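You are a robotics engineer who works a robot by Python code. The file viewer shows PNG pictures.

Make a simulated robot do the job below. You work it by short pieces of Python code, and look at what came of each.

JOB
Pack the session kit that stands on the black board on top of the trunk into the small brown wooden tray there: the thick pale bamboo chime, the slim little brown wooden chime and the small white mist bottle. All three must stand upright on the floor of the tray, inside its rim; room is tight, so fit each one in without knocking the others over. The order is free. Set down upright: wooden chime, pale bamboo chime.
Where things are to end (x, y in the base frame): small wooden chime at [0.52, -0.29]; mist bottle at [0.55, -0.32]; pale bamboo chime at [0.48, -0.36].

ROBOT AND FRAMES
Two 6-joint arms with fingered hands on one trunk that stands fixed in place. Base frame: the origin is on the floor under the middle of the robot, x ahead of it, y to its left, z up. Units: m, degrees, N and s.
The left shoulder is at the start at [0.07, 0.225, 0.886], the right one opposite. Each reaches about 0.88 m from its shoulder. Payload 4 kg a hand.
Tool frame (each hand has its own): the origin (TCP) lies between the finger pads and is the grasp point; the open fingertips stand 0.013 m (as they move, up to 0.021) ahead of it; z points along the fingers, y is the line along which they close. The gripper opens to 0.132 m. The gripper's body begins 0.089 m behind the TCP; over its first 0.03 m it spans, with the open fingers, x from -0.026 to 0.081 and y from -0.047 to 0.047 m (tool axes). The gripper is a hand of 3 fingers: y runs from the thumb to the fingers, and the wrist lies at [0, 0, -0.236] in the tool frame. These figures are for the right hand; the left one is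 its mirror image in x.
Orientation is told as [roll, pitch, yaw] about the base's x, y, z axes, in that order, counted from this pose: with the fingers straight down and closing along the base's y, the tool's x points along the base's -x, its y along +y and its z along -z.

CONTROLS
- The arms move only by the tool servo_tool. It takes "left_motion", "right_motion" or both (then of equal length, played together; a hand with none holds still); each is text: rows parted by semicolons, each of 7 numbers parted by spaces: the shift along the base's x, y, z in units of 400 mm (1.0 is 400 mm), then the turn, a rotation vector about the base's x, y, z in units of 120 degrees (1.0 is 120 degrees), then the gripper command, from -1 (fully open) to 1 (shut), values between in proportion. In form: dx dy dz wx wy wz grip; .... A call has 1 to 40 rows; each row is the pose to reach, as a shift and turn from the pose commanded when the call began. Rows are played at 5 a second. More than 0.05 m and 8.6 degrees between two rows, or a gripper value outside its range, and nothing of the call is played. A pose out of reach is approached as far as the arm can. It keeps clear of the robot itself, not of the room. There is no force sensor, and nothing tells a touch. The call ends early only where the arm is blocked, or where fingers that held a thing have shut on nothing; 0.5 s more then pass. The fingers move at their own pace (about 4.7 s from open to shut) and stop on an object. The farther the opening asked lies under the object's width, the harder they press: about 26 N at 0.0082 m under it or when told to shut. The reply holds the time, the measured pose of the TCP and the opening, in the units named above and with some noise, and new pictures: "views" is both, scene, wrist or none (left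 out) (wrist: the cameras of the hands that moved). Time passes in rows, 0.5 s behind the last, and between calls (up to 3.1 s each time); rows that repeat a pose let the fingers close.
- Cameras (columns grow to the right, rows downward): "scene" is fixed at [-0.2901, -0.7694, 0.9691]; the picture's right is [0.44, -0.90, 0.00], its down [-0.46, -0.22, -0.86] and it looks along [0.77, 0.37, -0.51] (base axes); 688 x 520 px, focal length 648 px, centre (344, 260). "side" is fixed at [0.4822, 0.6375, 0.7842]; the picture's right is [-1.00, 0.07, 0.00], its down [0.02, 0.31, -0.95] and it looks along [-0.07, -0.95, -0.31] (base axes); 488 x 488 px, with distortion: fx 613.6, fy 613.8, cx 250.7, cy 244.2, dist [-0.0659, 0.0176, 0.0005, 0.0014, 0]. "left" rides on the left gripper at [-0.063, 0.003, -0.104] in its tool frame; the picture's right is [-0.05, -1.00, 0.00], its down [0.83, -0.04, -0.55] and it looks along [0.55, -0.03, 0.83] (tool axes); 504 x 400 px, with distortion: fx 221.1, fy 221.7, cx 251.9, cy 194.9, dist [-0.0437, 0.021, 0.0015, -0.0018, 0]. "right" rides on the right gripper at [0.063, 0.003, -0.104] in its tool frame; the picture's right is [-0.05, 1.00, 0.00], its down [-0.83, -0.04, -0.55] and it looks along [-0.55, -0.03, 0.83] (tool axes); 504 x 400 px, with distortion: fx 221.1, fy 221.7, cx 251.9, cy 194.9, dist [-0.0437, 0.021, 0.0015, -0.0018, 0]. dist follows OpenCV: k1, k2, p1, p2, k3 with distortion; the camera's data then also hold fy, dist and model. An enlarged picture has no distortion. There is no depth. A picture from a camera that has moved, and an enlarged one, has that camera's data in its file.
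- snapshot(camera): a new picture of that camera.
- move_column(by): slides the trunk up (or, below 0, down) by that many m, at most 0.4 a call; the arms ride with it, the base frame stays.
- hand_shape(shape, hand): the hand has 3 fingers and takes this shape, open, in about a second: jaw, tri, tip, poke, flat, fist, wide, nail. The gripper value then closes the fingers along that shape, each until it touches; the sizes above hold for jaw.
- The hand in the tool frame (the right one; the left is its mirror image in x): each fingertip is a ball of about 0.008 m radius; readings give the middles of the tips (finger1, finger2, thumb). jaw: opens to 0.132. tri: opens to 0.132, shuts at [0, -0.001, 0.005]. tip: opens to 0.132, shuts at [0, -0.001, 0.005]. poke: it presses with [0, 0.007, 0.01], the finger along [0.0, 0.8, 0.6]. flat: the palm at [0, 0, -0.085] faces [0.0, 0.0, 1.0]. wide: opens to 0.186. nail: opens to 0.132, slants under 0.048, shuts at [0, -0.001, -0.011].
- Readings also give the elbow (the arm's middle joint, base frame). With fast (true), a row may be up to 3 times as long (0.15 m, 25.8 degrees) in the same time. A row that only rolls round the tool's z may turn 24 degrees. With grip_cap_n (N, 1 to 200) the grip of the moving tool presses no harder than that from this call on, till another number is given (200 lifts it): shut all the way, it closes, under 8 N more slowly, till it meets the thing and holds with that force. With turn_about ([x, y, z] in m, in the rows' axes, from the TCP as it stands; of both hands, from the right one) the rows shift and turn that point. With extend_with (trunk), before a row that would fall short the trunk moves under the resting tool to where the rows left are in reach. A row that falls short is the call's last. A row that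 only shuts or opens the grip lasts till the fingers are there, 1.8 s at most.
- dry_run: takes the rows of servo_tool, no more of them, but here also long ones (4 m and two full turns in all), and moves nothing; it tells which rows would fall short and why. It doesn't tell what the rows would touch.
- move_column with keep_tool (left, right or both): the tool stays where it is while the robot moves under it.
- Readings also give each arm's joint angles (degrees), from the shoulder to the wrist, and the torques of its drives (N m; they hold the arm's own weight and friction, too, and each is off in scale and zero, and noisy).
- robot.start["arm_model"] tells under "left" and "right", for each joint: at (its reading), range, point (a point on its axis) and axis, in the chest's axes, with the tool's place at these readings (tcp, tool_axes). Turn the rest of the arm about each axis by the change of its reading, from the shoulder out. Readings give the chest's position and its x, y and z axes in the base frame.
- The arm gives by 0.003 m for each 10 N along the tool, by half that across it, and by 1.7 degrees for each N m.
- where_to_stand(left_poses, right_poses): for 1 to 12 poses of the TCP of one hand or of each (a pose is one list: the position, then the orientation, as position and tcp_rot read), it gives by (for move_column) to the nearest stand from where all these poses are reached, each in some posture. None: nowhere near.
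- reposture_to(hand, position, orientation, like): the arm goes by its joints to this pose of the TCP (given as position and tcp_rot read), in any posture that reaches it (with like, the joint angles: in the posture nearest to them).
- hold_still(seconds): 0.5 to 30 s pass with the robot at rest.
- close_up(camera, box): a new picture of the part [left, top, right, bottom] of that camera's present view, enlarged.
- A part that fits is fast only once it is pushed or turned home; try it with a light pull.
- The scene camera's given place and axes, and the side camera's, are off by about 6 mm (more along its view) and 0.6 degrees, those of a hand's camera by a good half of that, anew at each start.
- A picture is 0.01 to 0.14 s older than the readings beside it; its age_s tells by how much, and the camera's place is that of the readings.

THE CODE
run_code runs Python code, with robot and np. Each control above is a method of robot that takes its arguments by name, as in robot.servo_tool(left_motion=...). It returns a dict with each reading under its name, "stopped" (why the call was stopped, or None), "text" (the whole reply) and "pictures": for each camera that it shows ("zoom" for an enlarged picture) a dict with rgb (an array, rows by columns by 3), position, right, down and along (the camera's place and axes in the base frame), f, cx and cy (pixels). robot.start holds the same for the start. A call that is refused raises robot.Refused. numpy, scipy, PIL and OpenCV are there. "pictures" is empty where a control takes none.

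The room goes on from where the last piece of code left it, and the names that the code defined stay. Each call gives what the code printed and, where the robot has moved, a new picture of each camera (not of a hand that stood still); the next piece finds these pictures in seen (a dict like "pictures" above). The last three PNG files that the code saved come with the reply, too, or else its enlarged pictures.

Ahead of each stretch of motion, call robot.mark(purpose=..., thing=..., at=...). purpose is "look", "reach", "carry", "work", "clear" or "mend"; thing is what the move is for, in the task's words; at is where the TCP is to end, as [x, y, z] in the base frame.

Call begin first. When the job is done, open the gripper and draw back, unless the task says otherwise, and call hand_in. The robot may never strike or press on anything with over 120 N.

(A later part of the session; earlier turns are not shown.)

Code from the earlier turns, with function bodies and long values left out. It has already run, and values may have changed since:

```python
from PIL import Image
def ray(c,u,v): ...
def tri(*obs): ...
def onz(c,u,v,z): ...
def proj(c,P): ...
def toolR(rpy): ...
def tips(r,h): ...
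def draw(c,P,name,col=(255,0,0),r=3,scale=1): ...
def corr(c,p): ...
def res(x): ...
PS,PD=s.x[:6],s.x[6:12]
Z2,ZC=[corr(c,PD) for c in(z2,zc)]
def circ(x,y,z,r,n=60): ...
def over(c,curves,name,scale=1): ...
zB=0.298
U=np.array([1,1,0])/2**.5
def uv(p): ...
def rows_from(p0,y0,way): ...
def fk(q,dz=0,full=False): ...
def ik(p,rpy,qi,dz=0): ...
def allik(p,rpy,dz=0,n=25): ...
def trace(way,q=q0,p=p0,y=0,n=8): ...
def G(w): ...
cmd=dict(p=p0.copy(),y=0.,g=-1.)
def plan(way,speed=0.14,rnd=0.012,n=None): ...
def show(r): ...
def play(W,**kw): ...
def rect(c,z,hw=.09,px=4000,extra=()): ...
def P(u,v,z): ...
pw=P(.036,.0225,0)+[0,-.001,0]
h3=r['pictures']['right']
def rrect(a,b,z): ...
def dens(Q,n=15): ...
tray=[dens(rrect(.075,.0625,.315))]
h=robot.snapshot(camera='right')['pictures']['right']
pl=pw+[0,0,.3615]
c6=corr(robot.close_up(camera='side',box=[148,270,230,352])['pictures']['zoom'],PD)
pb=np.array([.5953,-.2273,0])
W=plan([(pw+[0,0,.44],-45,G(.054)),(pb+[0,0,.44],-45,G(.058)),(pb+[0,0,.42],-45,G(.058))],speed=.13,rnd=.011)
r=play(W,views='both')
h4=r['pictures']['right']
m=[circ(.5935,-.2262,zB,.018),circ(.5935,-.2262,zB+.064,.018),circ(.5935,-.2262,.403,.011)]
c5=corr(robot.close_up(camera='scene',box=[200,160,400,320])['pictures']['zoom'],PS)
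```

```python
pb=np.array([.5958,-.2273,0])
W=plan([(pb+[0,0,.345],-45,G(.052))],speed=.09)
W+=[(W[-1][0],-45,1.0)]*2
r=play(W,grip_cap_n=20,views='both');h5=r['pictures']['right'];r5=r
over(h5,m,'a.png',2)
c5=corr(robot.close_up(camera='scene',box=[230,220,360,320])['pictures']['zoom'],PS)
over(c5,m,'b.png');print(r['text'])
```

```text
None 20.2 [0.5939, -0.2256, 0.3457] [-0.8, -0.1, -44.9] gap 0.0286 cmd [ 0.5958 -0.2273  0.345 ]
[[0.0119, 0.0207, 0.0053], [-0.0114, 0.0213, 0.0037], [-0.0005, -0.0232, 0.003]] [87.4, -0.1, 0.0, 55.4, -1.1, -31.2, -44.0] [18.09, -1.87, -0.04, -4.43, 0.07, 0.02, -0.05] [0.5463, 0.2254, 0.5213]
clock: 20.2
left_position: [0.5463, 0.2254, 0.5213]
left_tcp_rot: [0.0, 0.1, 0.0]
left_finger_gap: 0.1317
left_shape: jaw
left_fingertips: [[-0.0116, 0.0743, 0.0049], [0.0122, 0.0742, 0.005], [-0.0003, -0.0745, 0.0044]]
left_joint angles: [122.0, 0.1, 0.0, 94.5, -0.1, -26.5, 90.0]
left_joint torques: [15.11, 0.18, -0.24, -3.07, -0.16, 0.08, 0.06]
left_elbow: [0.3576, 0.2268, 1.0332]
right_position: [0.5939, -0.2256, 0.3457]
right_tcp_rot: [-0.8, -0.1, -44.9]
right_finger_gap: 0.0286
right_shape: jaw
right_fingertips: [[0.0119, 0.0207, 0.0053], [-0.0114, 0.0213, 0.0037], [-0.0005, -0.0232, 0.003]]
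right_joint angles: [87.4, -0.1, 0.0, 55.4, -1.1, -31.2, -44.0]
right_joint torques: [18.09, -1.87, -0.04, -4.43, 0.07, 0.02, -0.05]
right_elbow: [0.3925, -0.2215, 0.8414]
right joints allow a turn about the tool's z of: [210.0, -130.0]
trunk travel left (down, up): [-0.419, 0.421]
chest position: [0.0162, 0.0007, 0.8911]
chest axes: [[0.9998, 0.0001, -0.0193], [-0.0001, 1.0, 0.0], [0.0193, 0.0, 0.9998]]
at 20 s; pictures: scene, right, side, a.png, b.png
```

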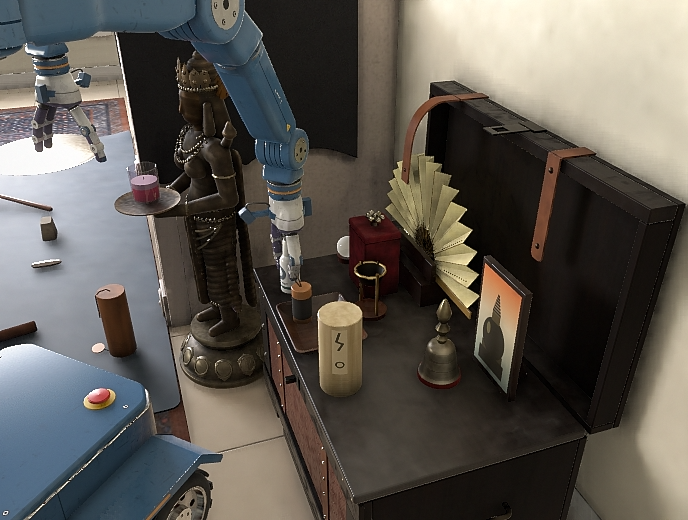

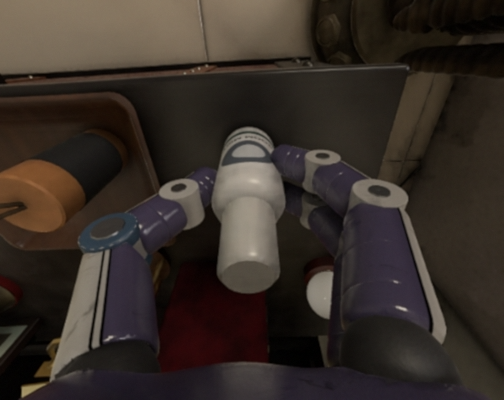

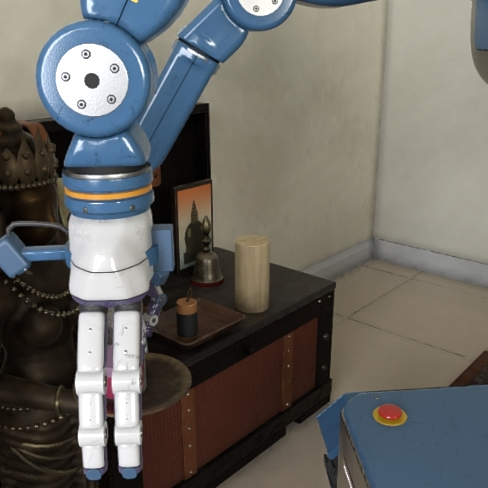

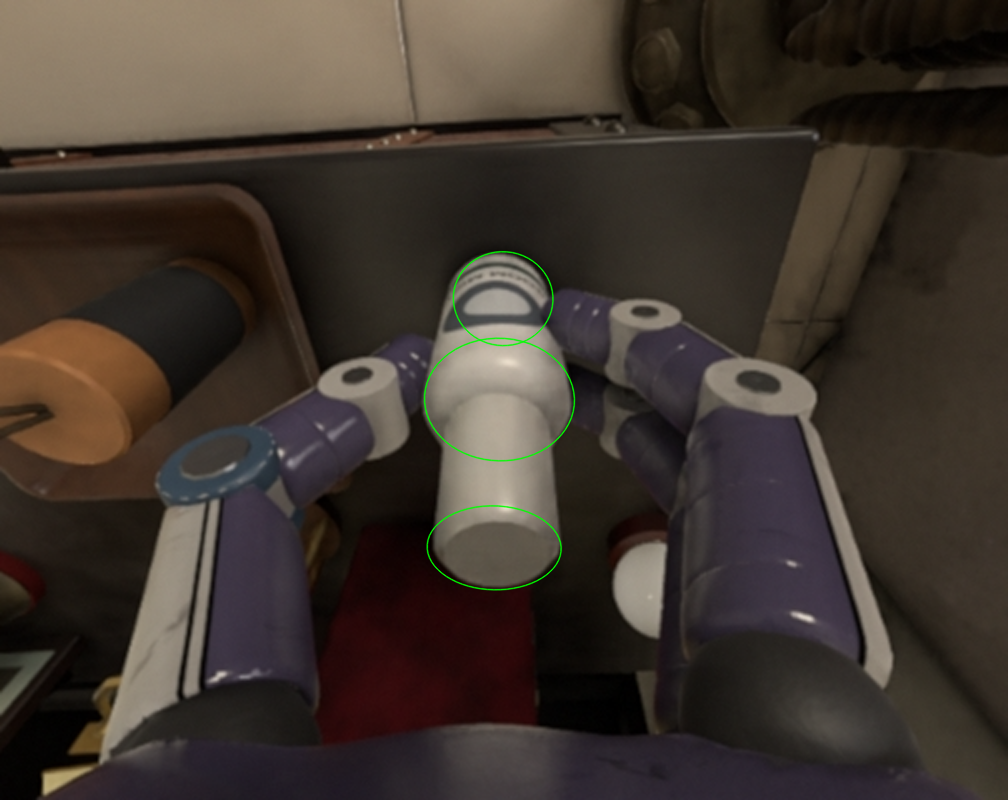

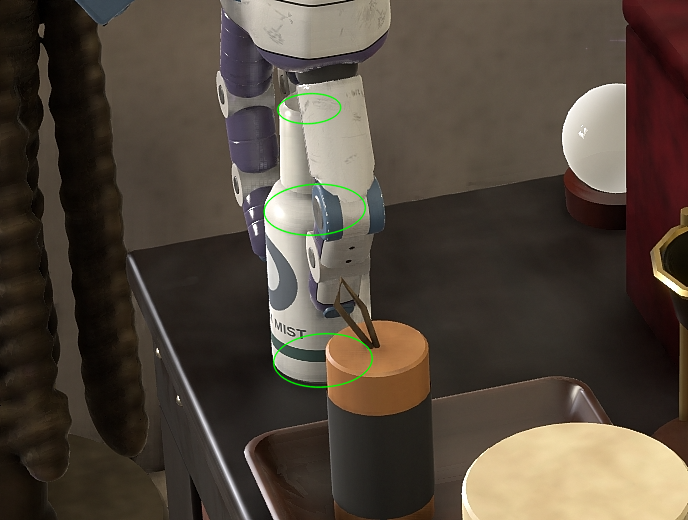

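```python
ob=P(.0365,-.022,0);do=np.array([.002,-.0013,0]);pc=ob+do;print(ob)
robot.mark(purpose='carry',thing='mist bottle',at=[ob[0],ob[1],.348])
W=plan([(pb+[0,0,.375],-45,1),(P(.115,-.024,.395)+do,-45,1),(P(.0365,-.024,.395)+do,-45,1),(pc+[0,0,.364],-45,1)],speed=.09,rnd=.01)
r=play(W,views='both');h6=r['pictures']['right'];r6=r
def bot(x,y,z): return [circ(x,y,z,.018),circ(x,y,z+.064,.018),circ(x,y,z+.105,.011)]
def wood(x,y,z): return [circ(x,y,z,.0168),circ(x,y,z+.0663,.0168)]
m=bot(ob[0],ob[1],zB+.019)+wood(.5148,-.2955,.3015)
over(h6,m,'a.png',2)
c5=corr(robot.close_up(camera='scene',box=[250,235,390,341])['pictures']['zoom'],PS);c6=corr(robot.close_up(camera='side',box=[120,240,235,355])['pictures']['zoom'],PD)
over(c5,m,'b.png');over(c6,m,'c.png')
```

```text
[ 0.5484 -0.3257  0.    ]
None 23.2 [0.549, -0.3257, 0.3639] [-0.7, -0.1, -44.9] gap 0.0286 cmd [ 0.5504 -0.327   0.364 ]
[[0.0119, 0.0207, 0.0053], [-0.0114, 0.0213, 0.0037], [-0.0005, -0.0232, 0.003]] [95.2, 12.6, 0.0, 71.3, -3.8, -22.9, -54.2] [16.8, -1.75, -0.36, -3.79, 0.09, 0.07, -0.06] [0.5463, 0.2254, 0.5214]
at 23 s; pictures: scene, right, side, a.png, b.png, c.png
```

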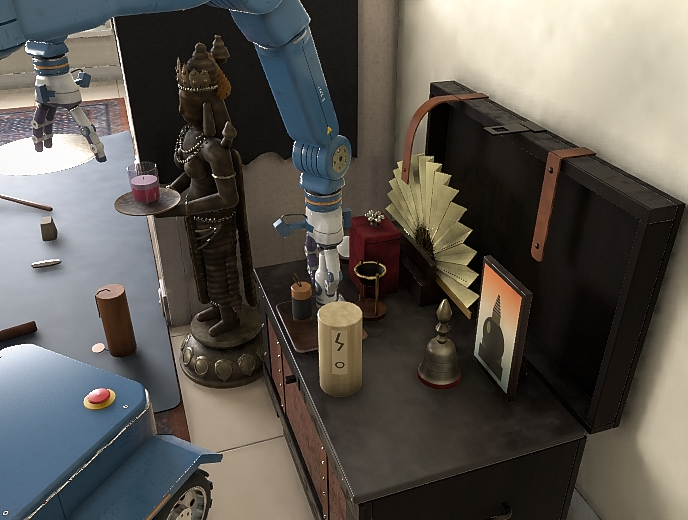

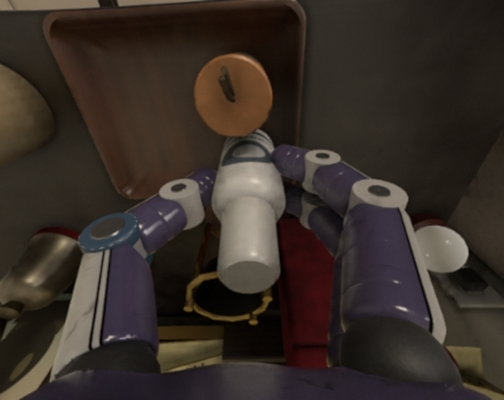

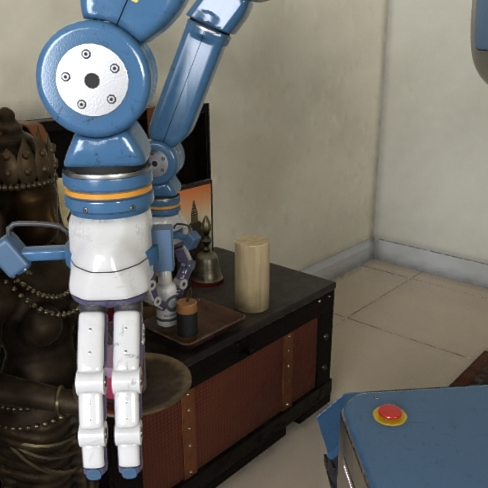

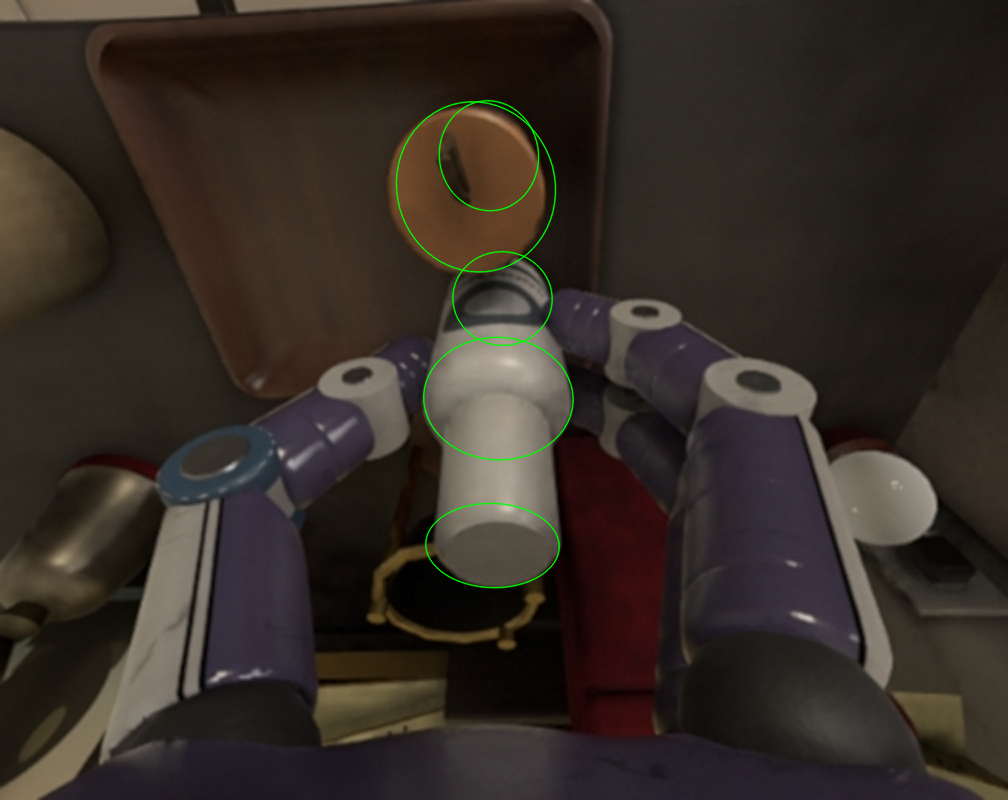

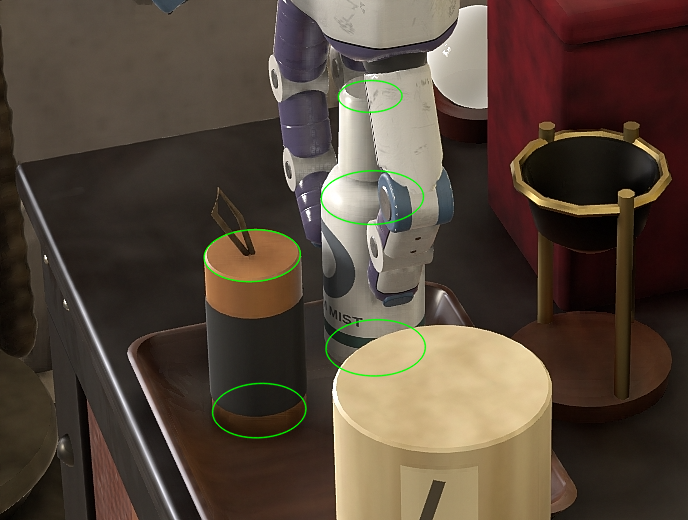

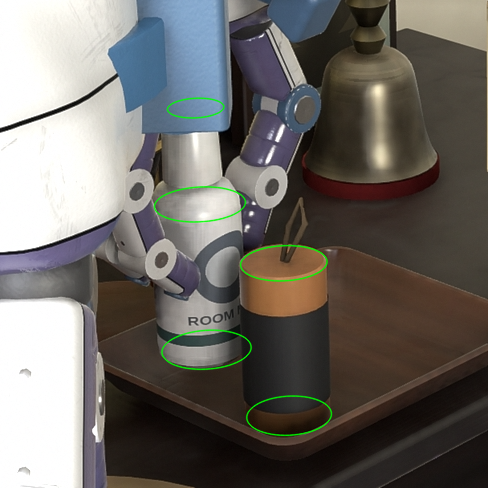

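```python
pc=pc-.001*U
r=play(plan([(pc+[0,0,.3472],-45,1)],speed=.03))
robot.mark(purpose='clear',thing='mist bottle',at=[pc[0],pc[1],.445])
r=play([(cmd['p'],-45,G(.054))])
pm=np.array([.3958,-.4283,0])+[.0015,-.001,0]
robot.mark(purpose='reach',thing='pale bamboo chime',at=[.396,-.428,.396])
W=plan([(pc+[0,0,.445],-45,G(.056)),(pc-.025*U+[0,0,.475],-35,G(.066)),(pm+[0,0,.475],33,G(.09)),(pm+[0,0,.452],35,G(.09))],speed=.13,rnd=.011)
t=robot.dry_run(right_motion=rows_from(cmd['p'],cmd['y'],W))['text'];print(t,len(W))
assert 'every row' in t
r=play(W,views='both');h7=r['pictures']['right']
def bam(x,y,z): return [circ(x,y,z,.0325),circ(x,y,z+.1306,.0325)]
m=bot(ob[0],ob[1],.3015)+wood(.5148,-.2955,.3015)+bam(.3958,-.4283,zB)
over(h7,m,'a.png',2)
c5=corr(robot.close_up(camera='scene',box=[240,245,440,400])['pictures']['zoom'],PS);c6=corr(robot.close_up(camera='side',box=[130,190,300,360])['pictures']['zoom'],PD)
over(c5,m,'b.png');over(c6,m,'c.png')
```

```text
None 24.7 [0.5486, -0.3258, 0.3485] [-0.7, -0.2, -44.9] gap 0.0286 cmd [ 0.5497 -0.3278  0.3472]
[[0.0119, 0.0207, 0.0053], [-0.0114, 0.0213, 0.0037], [-0.0005, -0.0232, 0.003]] [92.2, 12.3, 0.0, 68.3, -2.1, -22.9, -55.5] [15.36, -0.8, -0.04, -3.44, 0.13, 0.15, -0.13] [0.5462, 0.2255, 0.5215]
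None 25.8 [0.5479, -0.3267, 0.347] [-0.7, -0.1, -44.9] gap 0.0542 cmd [ 0.5497 -0.3278  0.3472]
[[0.012, 0.0352, 0.0054], [-0.0127, 0.0347, 0.0049], [0.0005, -0.0361, 0.0035]] [92.1, 12.3, 0.0, 68.2, -2.0, -23.0, -55.5] [17.14, -1.84, -0.17, -3.67, 0.06, 0.15, -0.05] [0.5463, 0.2254, 0.5214]
every row is in reach
right fingertips at the last pose, as now bent (base frame): [[0.366, -0.406, 0.447], [0.385, -0.392, 0.447], [0.416, -0.458, 0.448]] 19
None 29.9 [0.3957, -0.4272, 0.4531] [-0.2, -0.1, 35.1] gap 0.088 cmd [ 0.3973 -0.4293  0.452 ]
[[0.0118, 0.0524, 0.0043], [-0.0116, 0.0523, 0.0063], [0.0002, -0.0535, 0.0046]] [125.7, 55.5, 0.0, 109.4, -86.7, -27.8, -89.0] [10.49, -7.77, -0.03, -1.7, -0.01, 0.09, -0.01] [0.5459, 0.2254, 0.5223]
at 30 s; pictures: scene, right, side, a.png, b.png, c.png
```

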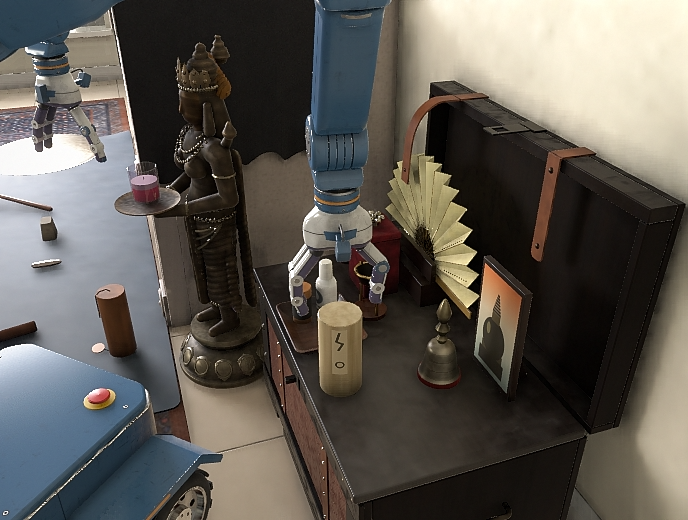

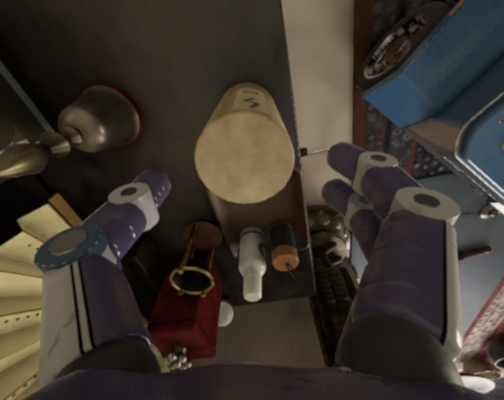

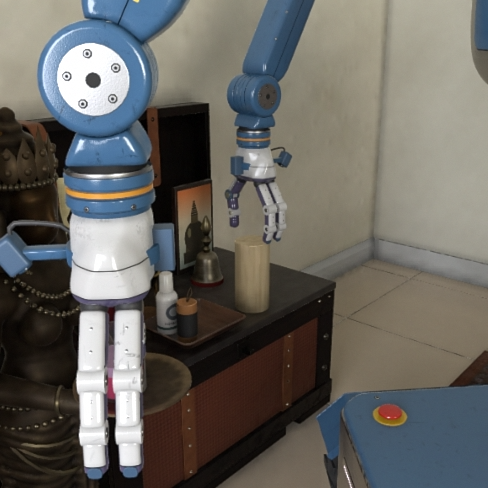

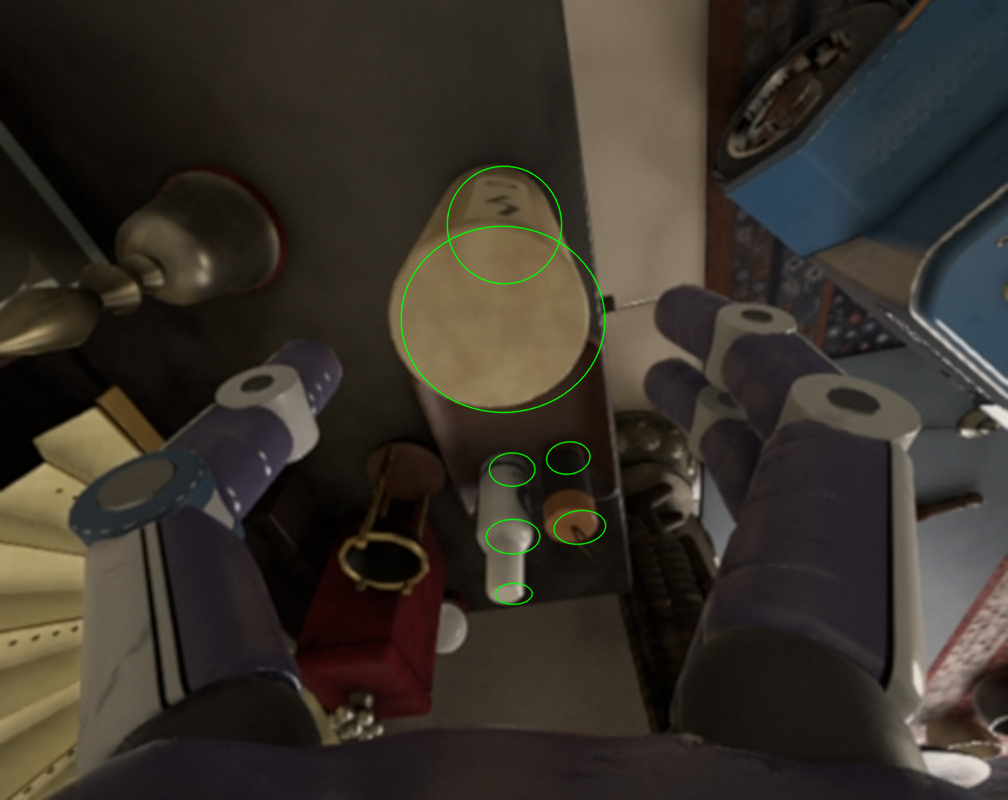

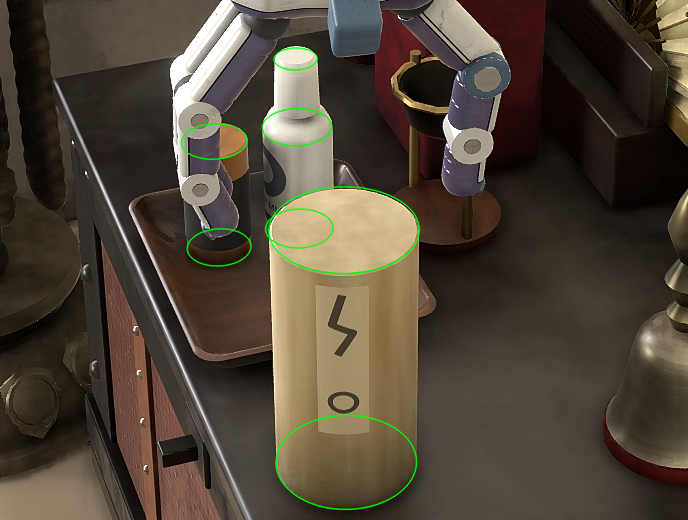

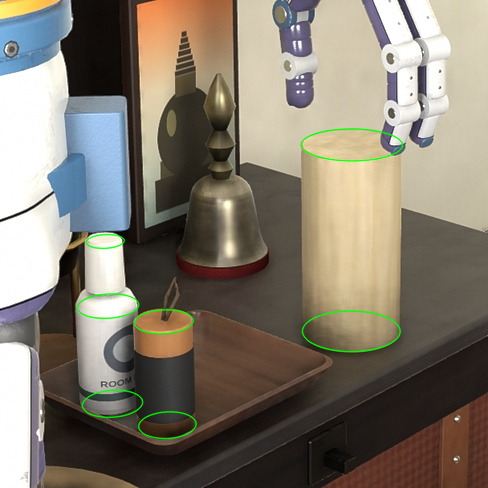

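```python
pm=pm+[.0008,-.0019,0]
W=plan([(pm+[0,0,.396],35,G(.082))],speed=.08)
W+=[(W[-1][0],35,1.0)]*2
r=play(W,grip_cap_n=20,views='both');h8=r['pictures']['right'];r8=r
over(h8,m,'a.png',2)
c5=corr(robot.close_up(camera='scene',box=[240,245,440,400])['pictures']['zoom'],PS);c6=corr(robot.close_up(camera='side',box=[130,190,300,360])['pictures']['zoom'],PD)
over(c5,m,'b.png');over(c6,m,'c.png')
```

```text
None 33.2 [0.3956, -0.4301, 0.3972] [0.1, -0.2, 34.8] gap 0.0554 cmd [ 0.3981 -0.4312  0.396 ]
[[0.0124, 0.0352, 0.0046], [-0.0117, 0.035, 0.0052], [0.0003, -0.0389, 0.0036]] [111.2, 45.6, 0.0, 101.6, -79.4, -14.3, -89.6] [11.17, -5.39, -0.08, -2.08, 0.17, 0.16, -0.08] [0.5459, 0.2254, 0.5222]
at 33 s; pictures: scene, right, side, a.png, b.png, c.png
```

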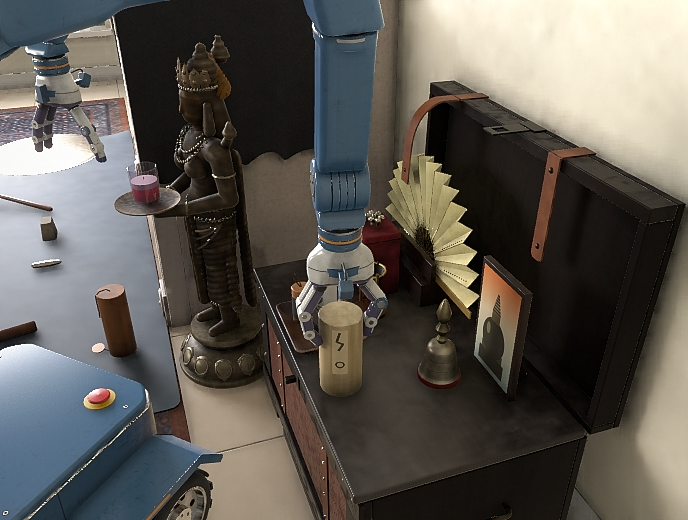

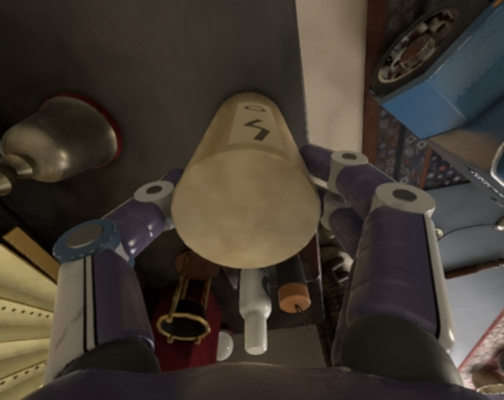

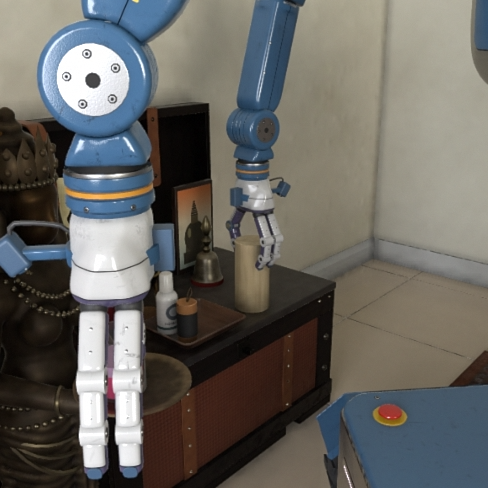

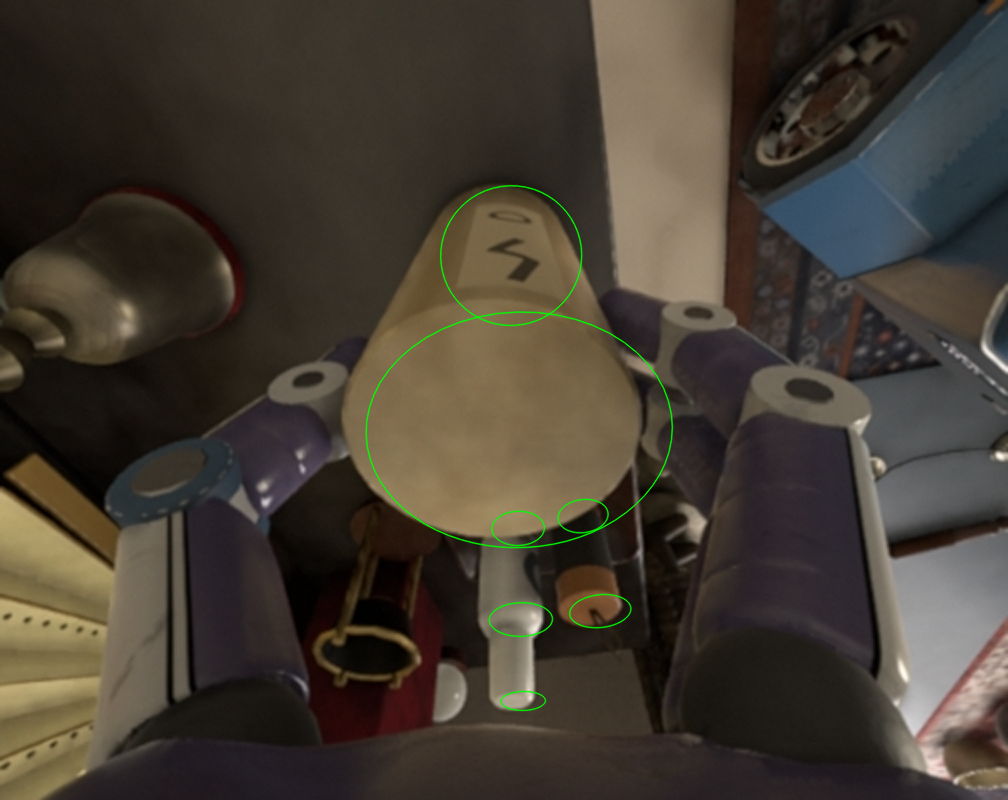

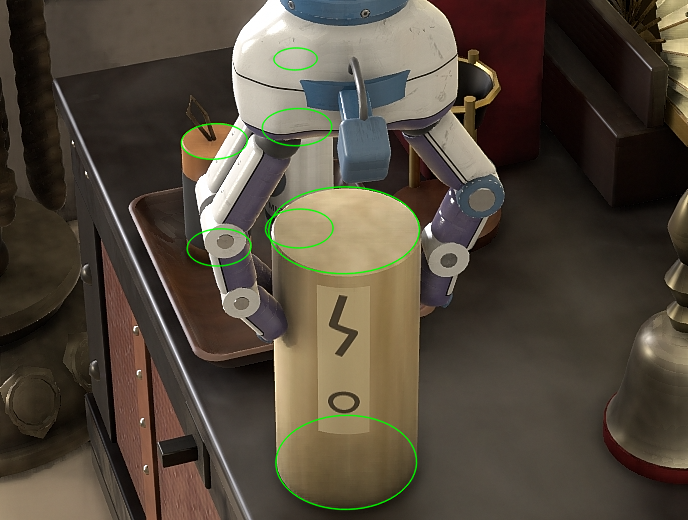

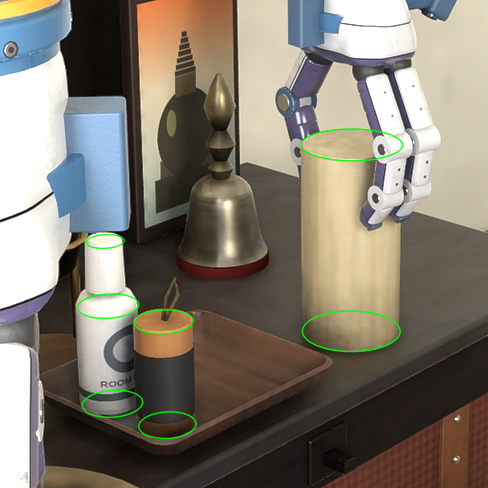

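```python
om=P(-.028,.001,0);do=np.array([.0019,-.0024,0]);pe=om+do;print(om)
robot.mark(purpose='carry',thing='pale bamboo chime',at=[om[0],om[1],.399])
W=plan([(pm+[0,0,.442],35,1),(pe+[0,0,.442],35,1),(pe+[0,0,.414],35,1)],speed=.09,rnd=.01)
r=play(W,views='both');h9=r['pictures']['right']
m=bot(.548,-.326,.3015)+wood(.5148,-.2955,.3015)+bam(om[0],om[1],zB+.018)
Image.fromarray(np.hstack([rect(c,.3015,px=3000,extra=[(om[0],om[1],.0325)]) for c in (h3,h6,ZC)])).save('a.png')
c5=corr(robot.close_up(camera='scene',box=[250,250,400,364])['pictures']['zoom'],PS);c6=corr(robot.close_up(camera='side',box=[130,230,260,360])['pictures']['zoom'],PD)
over(c5,m[-2:],'b.png');over(c6,m[-2:],'c.png')
```

```text
[ 0.4865 -0.3551  0.    ]
None 36.1 [0.4865, -0.3557, 0.4141] [-0.2, -0.1, 35.0] gap 0.0554 cmd [ 0.4884 -0.3575  0.414 ]
[[0.0124, 0.0352, 0.0046], [-0.0117, 0.035, 0.0052], [0.0003, -0.0389, 0.0036]] [108.8, 23.1, 0.0, 93.4, -28.6, -14.5, -119.3] [15.35, -3.34, -0.47, -3.08, 0.06, 0.2, -0.02] [0.546, 0.2254, 0.5222]
at 36 s; pictures: scene, right, side, a.png, b.png, c.png
```

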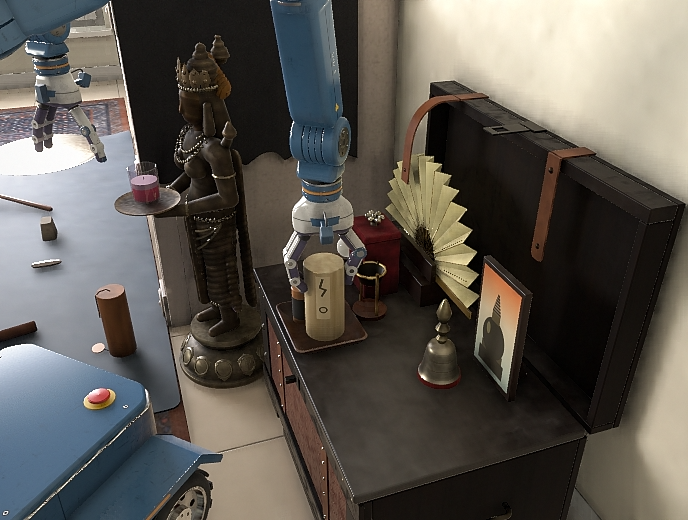

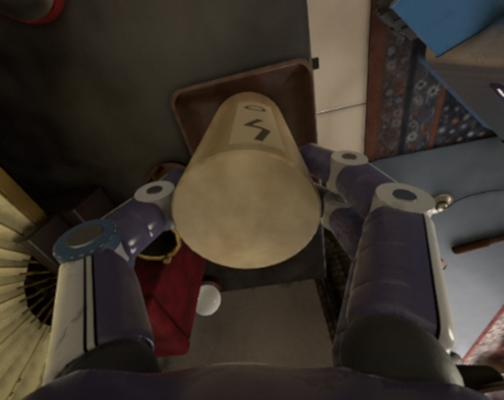

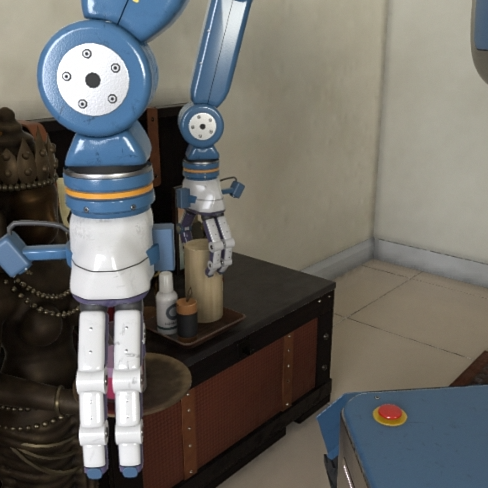

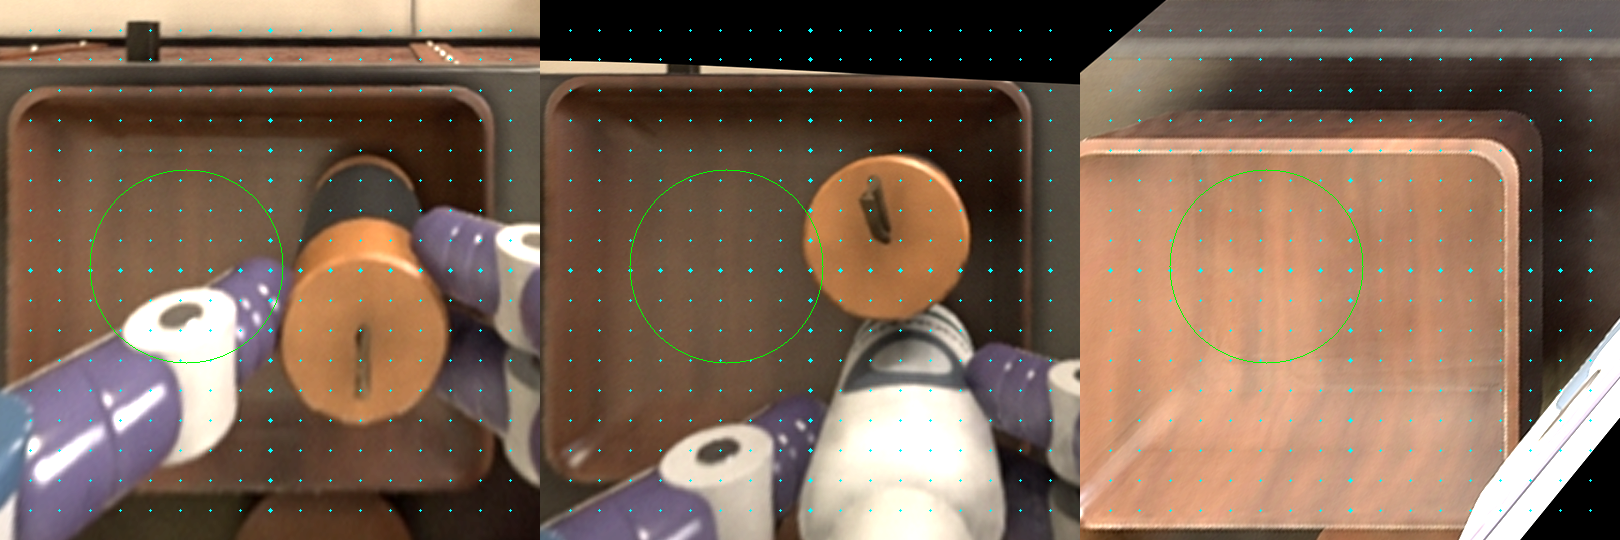

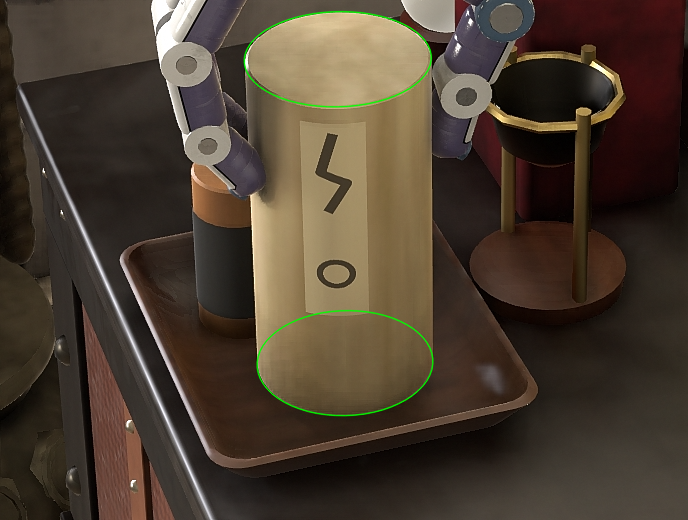

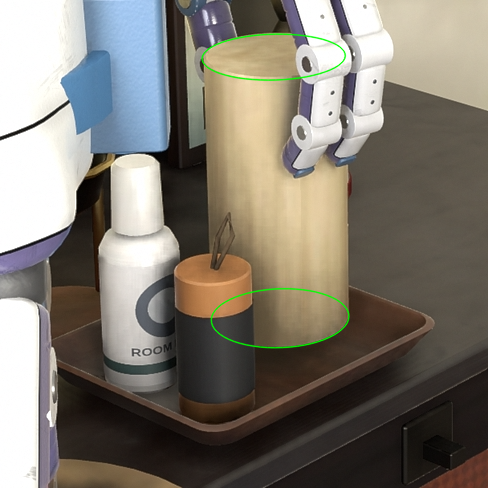

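```python
r=play(plan([(pe+[0,0,.3985],35,1)],speed=.03))
robot.mark(purpose='clear',thing='pale bamboo chime',at=[.455,-.385,.53])
r=play([(cmd['p'],35,G(.088))])
W=plan([(pe+[0,0,.475],35,G(.10)),([.455,-.385,.53],35,-1)],speed=.11)
t=robot.dry_run(right_motion=rows_from(cmd['p'],cmd['y'],W))['text'];print(t,len(W))
assert 'every row' in t
r=play(W,views='both');hA=r['pictures']['right']
m=bot(.548,-.326,.3015)+wood(.5148,-.2955,.3015)+bam(om[0],om[1],.3015)
over(hA,m,'a.png',2)
c5=corr(robot.close_up(camera='scene',box=[250,200,490,420])['pictures']['zoom'],PS);c6=corr(robot.close_up(camera='side',box=[130,230,260,360])['pictures']['zoom'],PD)
over(c5,m[-4:]+tray,'b.png',2);over(c6,m,'c.png',2)
```

```text
None 37.4 [0.4865, -0.3567, 0.399] [-0.2, -0.2, 35.0] gap 0.0554 cmd [ 0.4884 -0.3575  0.3985]
[[0.0124, 0.0352, 0.0046], [-0.0117, 0.035, 0.0052], [0.0003, -0.0389, 0.0036]] [106.1, 22.2, 0.0, 91.2, -24.4, -13.6, -122.8] [13.45, -3.15, 0.02, -1.59, 0.0, 0.07, -0.03] [0.5459, 0.2255, 0.5223]
None 38.7 [0.4867, -0.3572, 0.3992] [-0.2, -0.1, 35.0] gap 0.0866 cmd [ 0.4884 -0.3575  0.3985]
[[0.0124, 0.0514, 0.0047], [-0.0117, 0.0519, 0.0053], [-0.0003, -0.0532, 0.0032]] [106.0, 22.2, 0.0, 91.2, -24.5, -13.6, -122.6] [15.31, -3.06, -0.37, -2.61, 0.07, 0.1, -0.05] [0.5459, 0.2254, 0.5222]
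every row is in reach
right fingertips at the last pose, as now bent (base frame): [[0.414, -0.348, 0.524], [0.433, -0.334, 0.525], [0.484, -0.427, 0.527]] 9
None 40.9 [0.4537, -0.3825, 0.5315] [-0.3, -0.2, 35.0] gap 0.1319 cmd [ 0.455 -0.385  0.53 ]
[[0.0122, 0.0738, 0.0052], [-0.012, 0.0736, 0.0058], [0.0005, -0.0744, 0.004]] [134.1, 40.5, 0.0, 110.0, -62.5, -29.9, -98.1] [11.67, -7.82, 0.11, -3.24, 0.1, 0.14, -0.15] [0.5459, 0.2254, 0.5222]
at 41 s; pictures: scene, right, side, a.png, b.png, c.png
```

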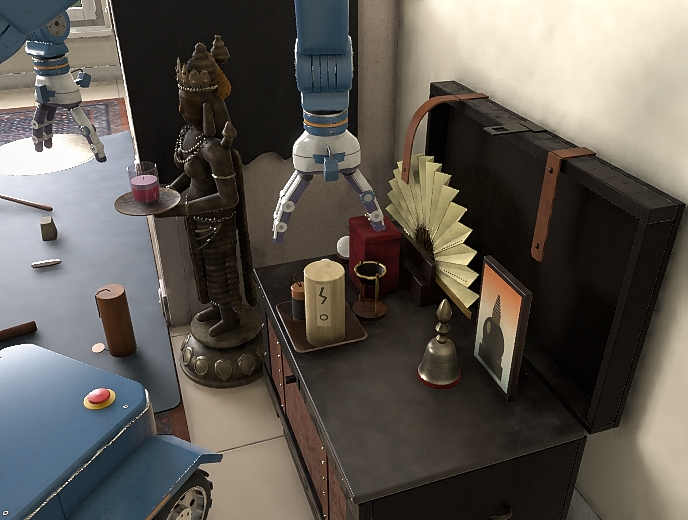

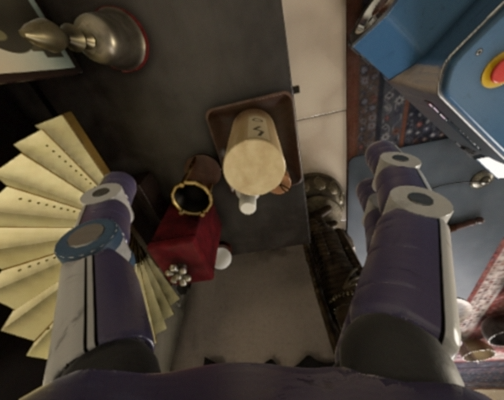

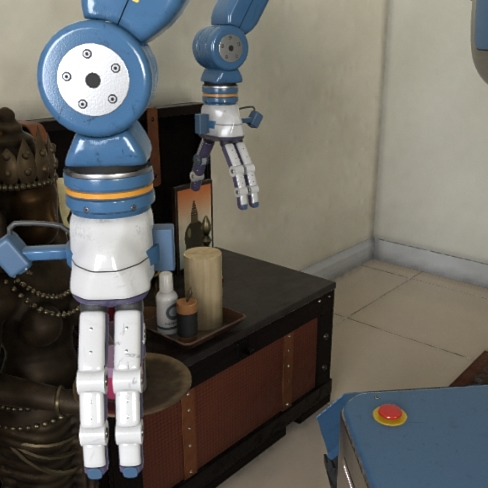

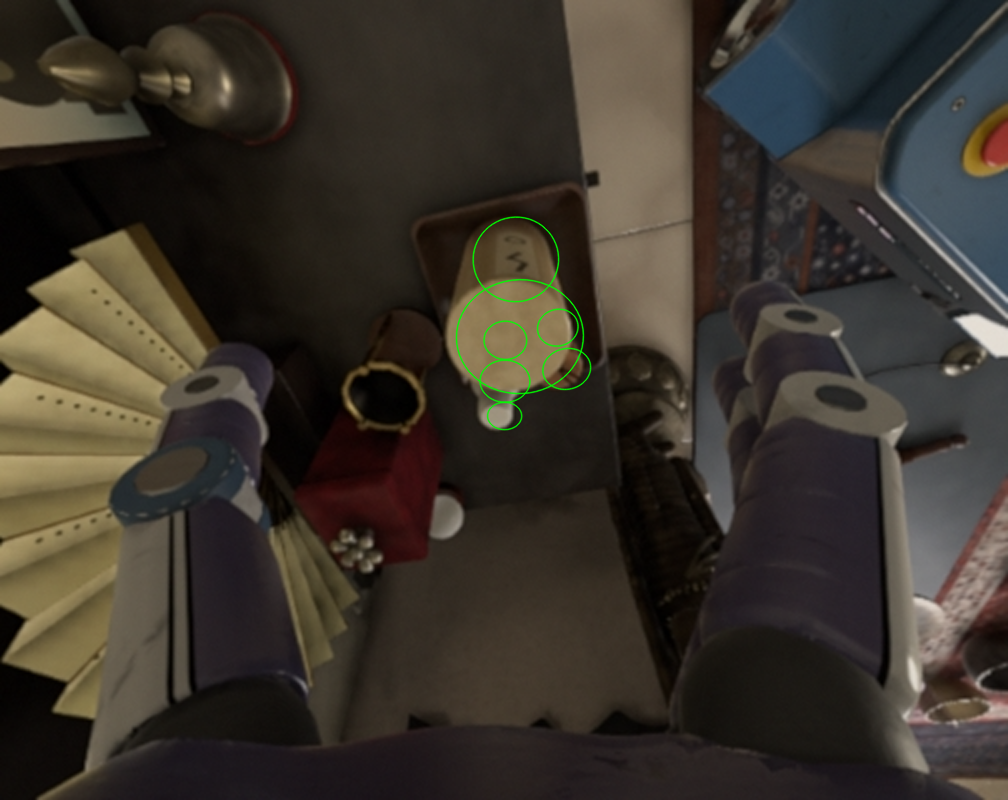

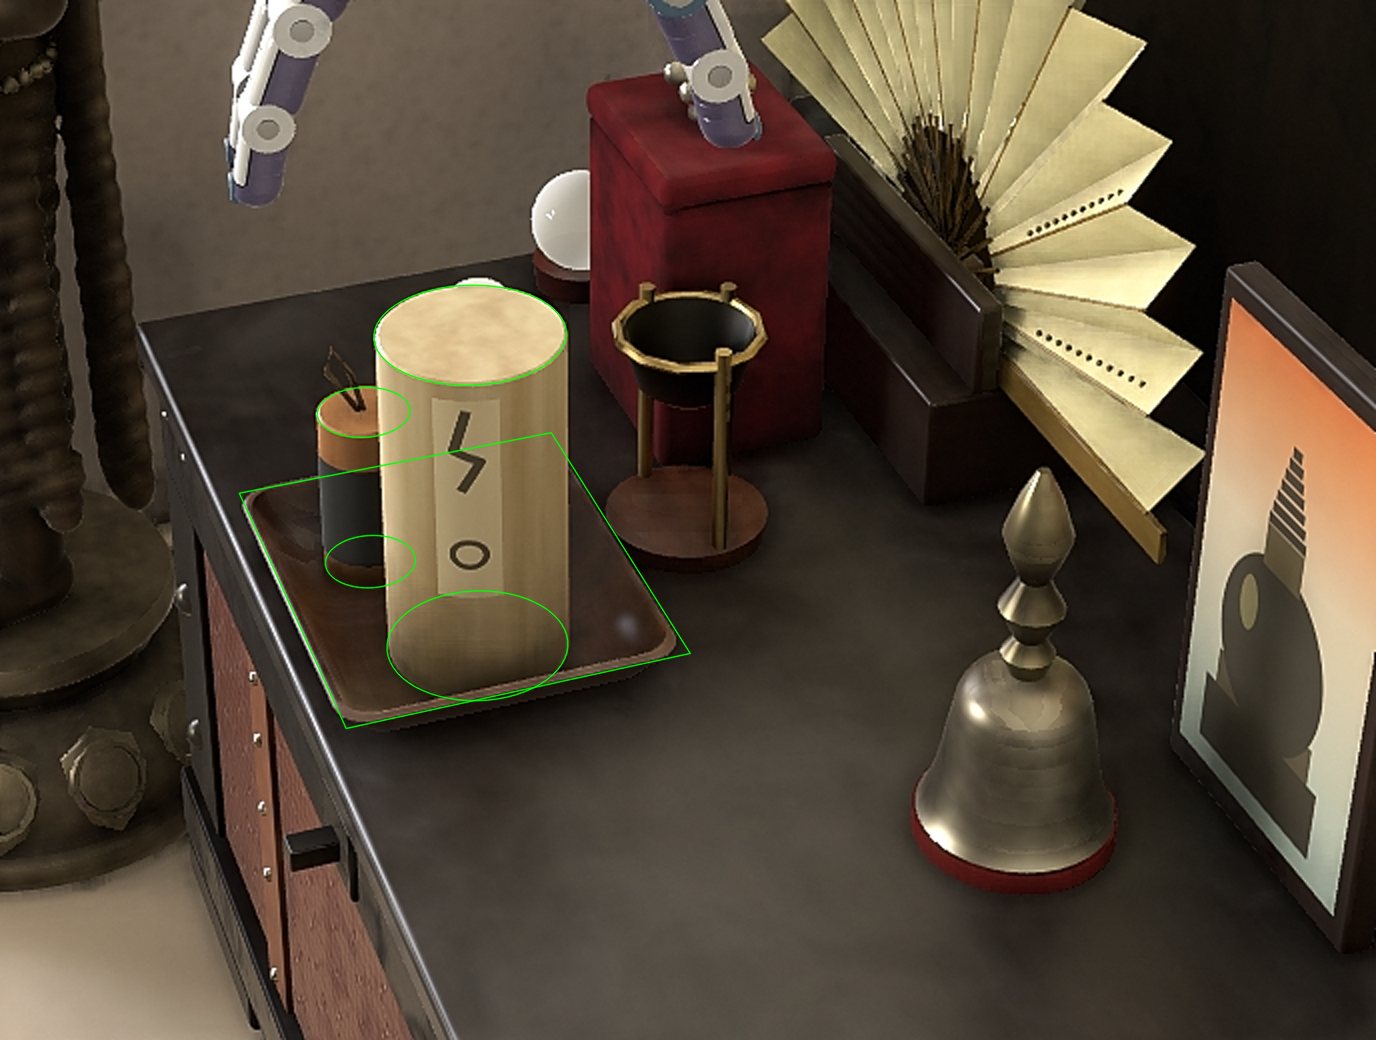

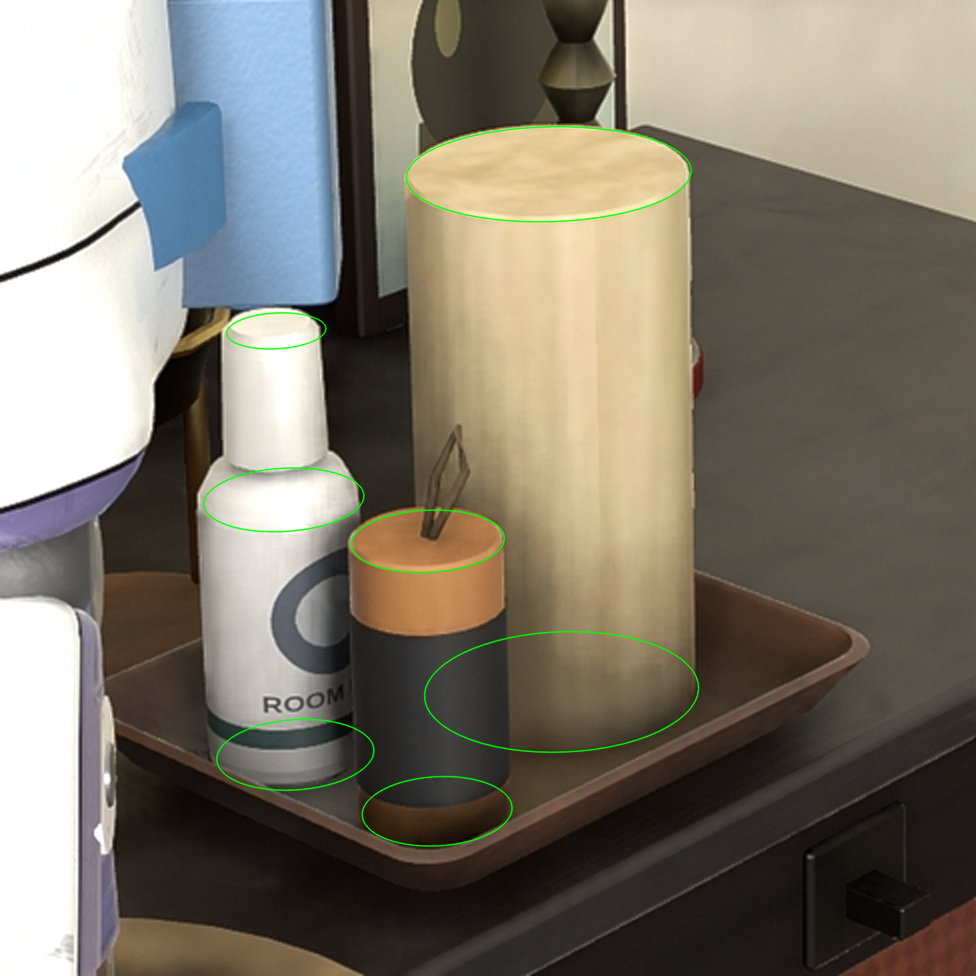

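Request:
hand_in()

```text
Handed in.
```

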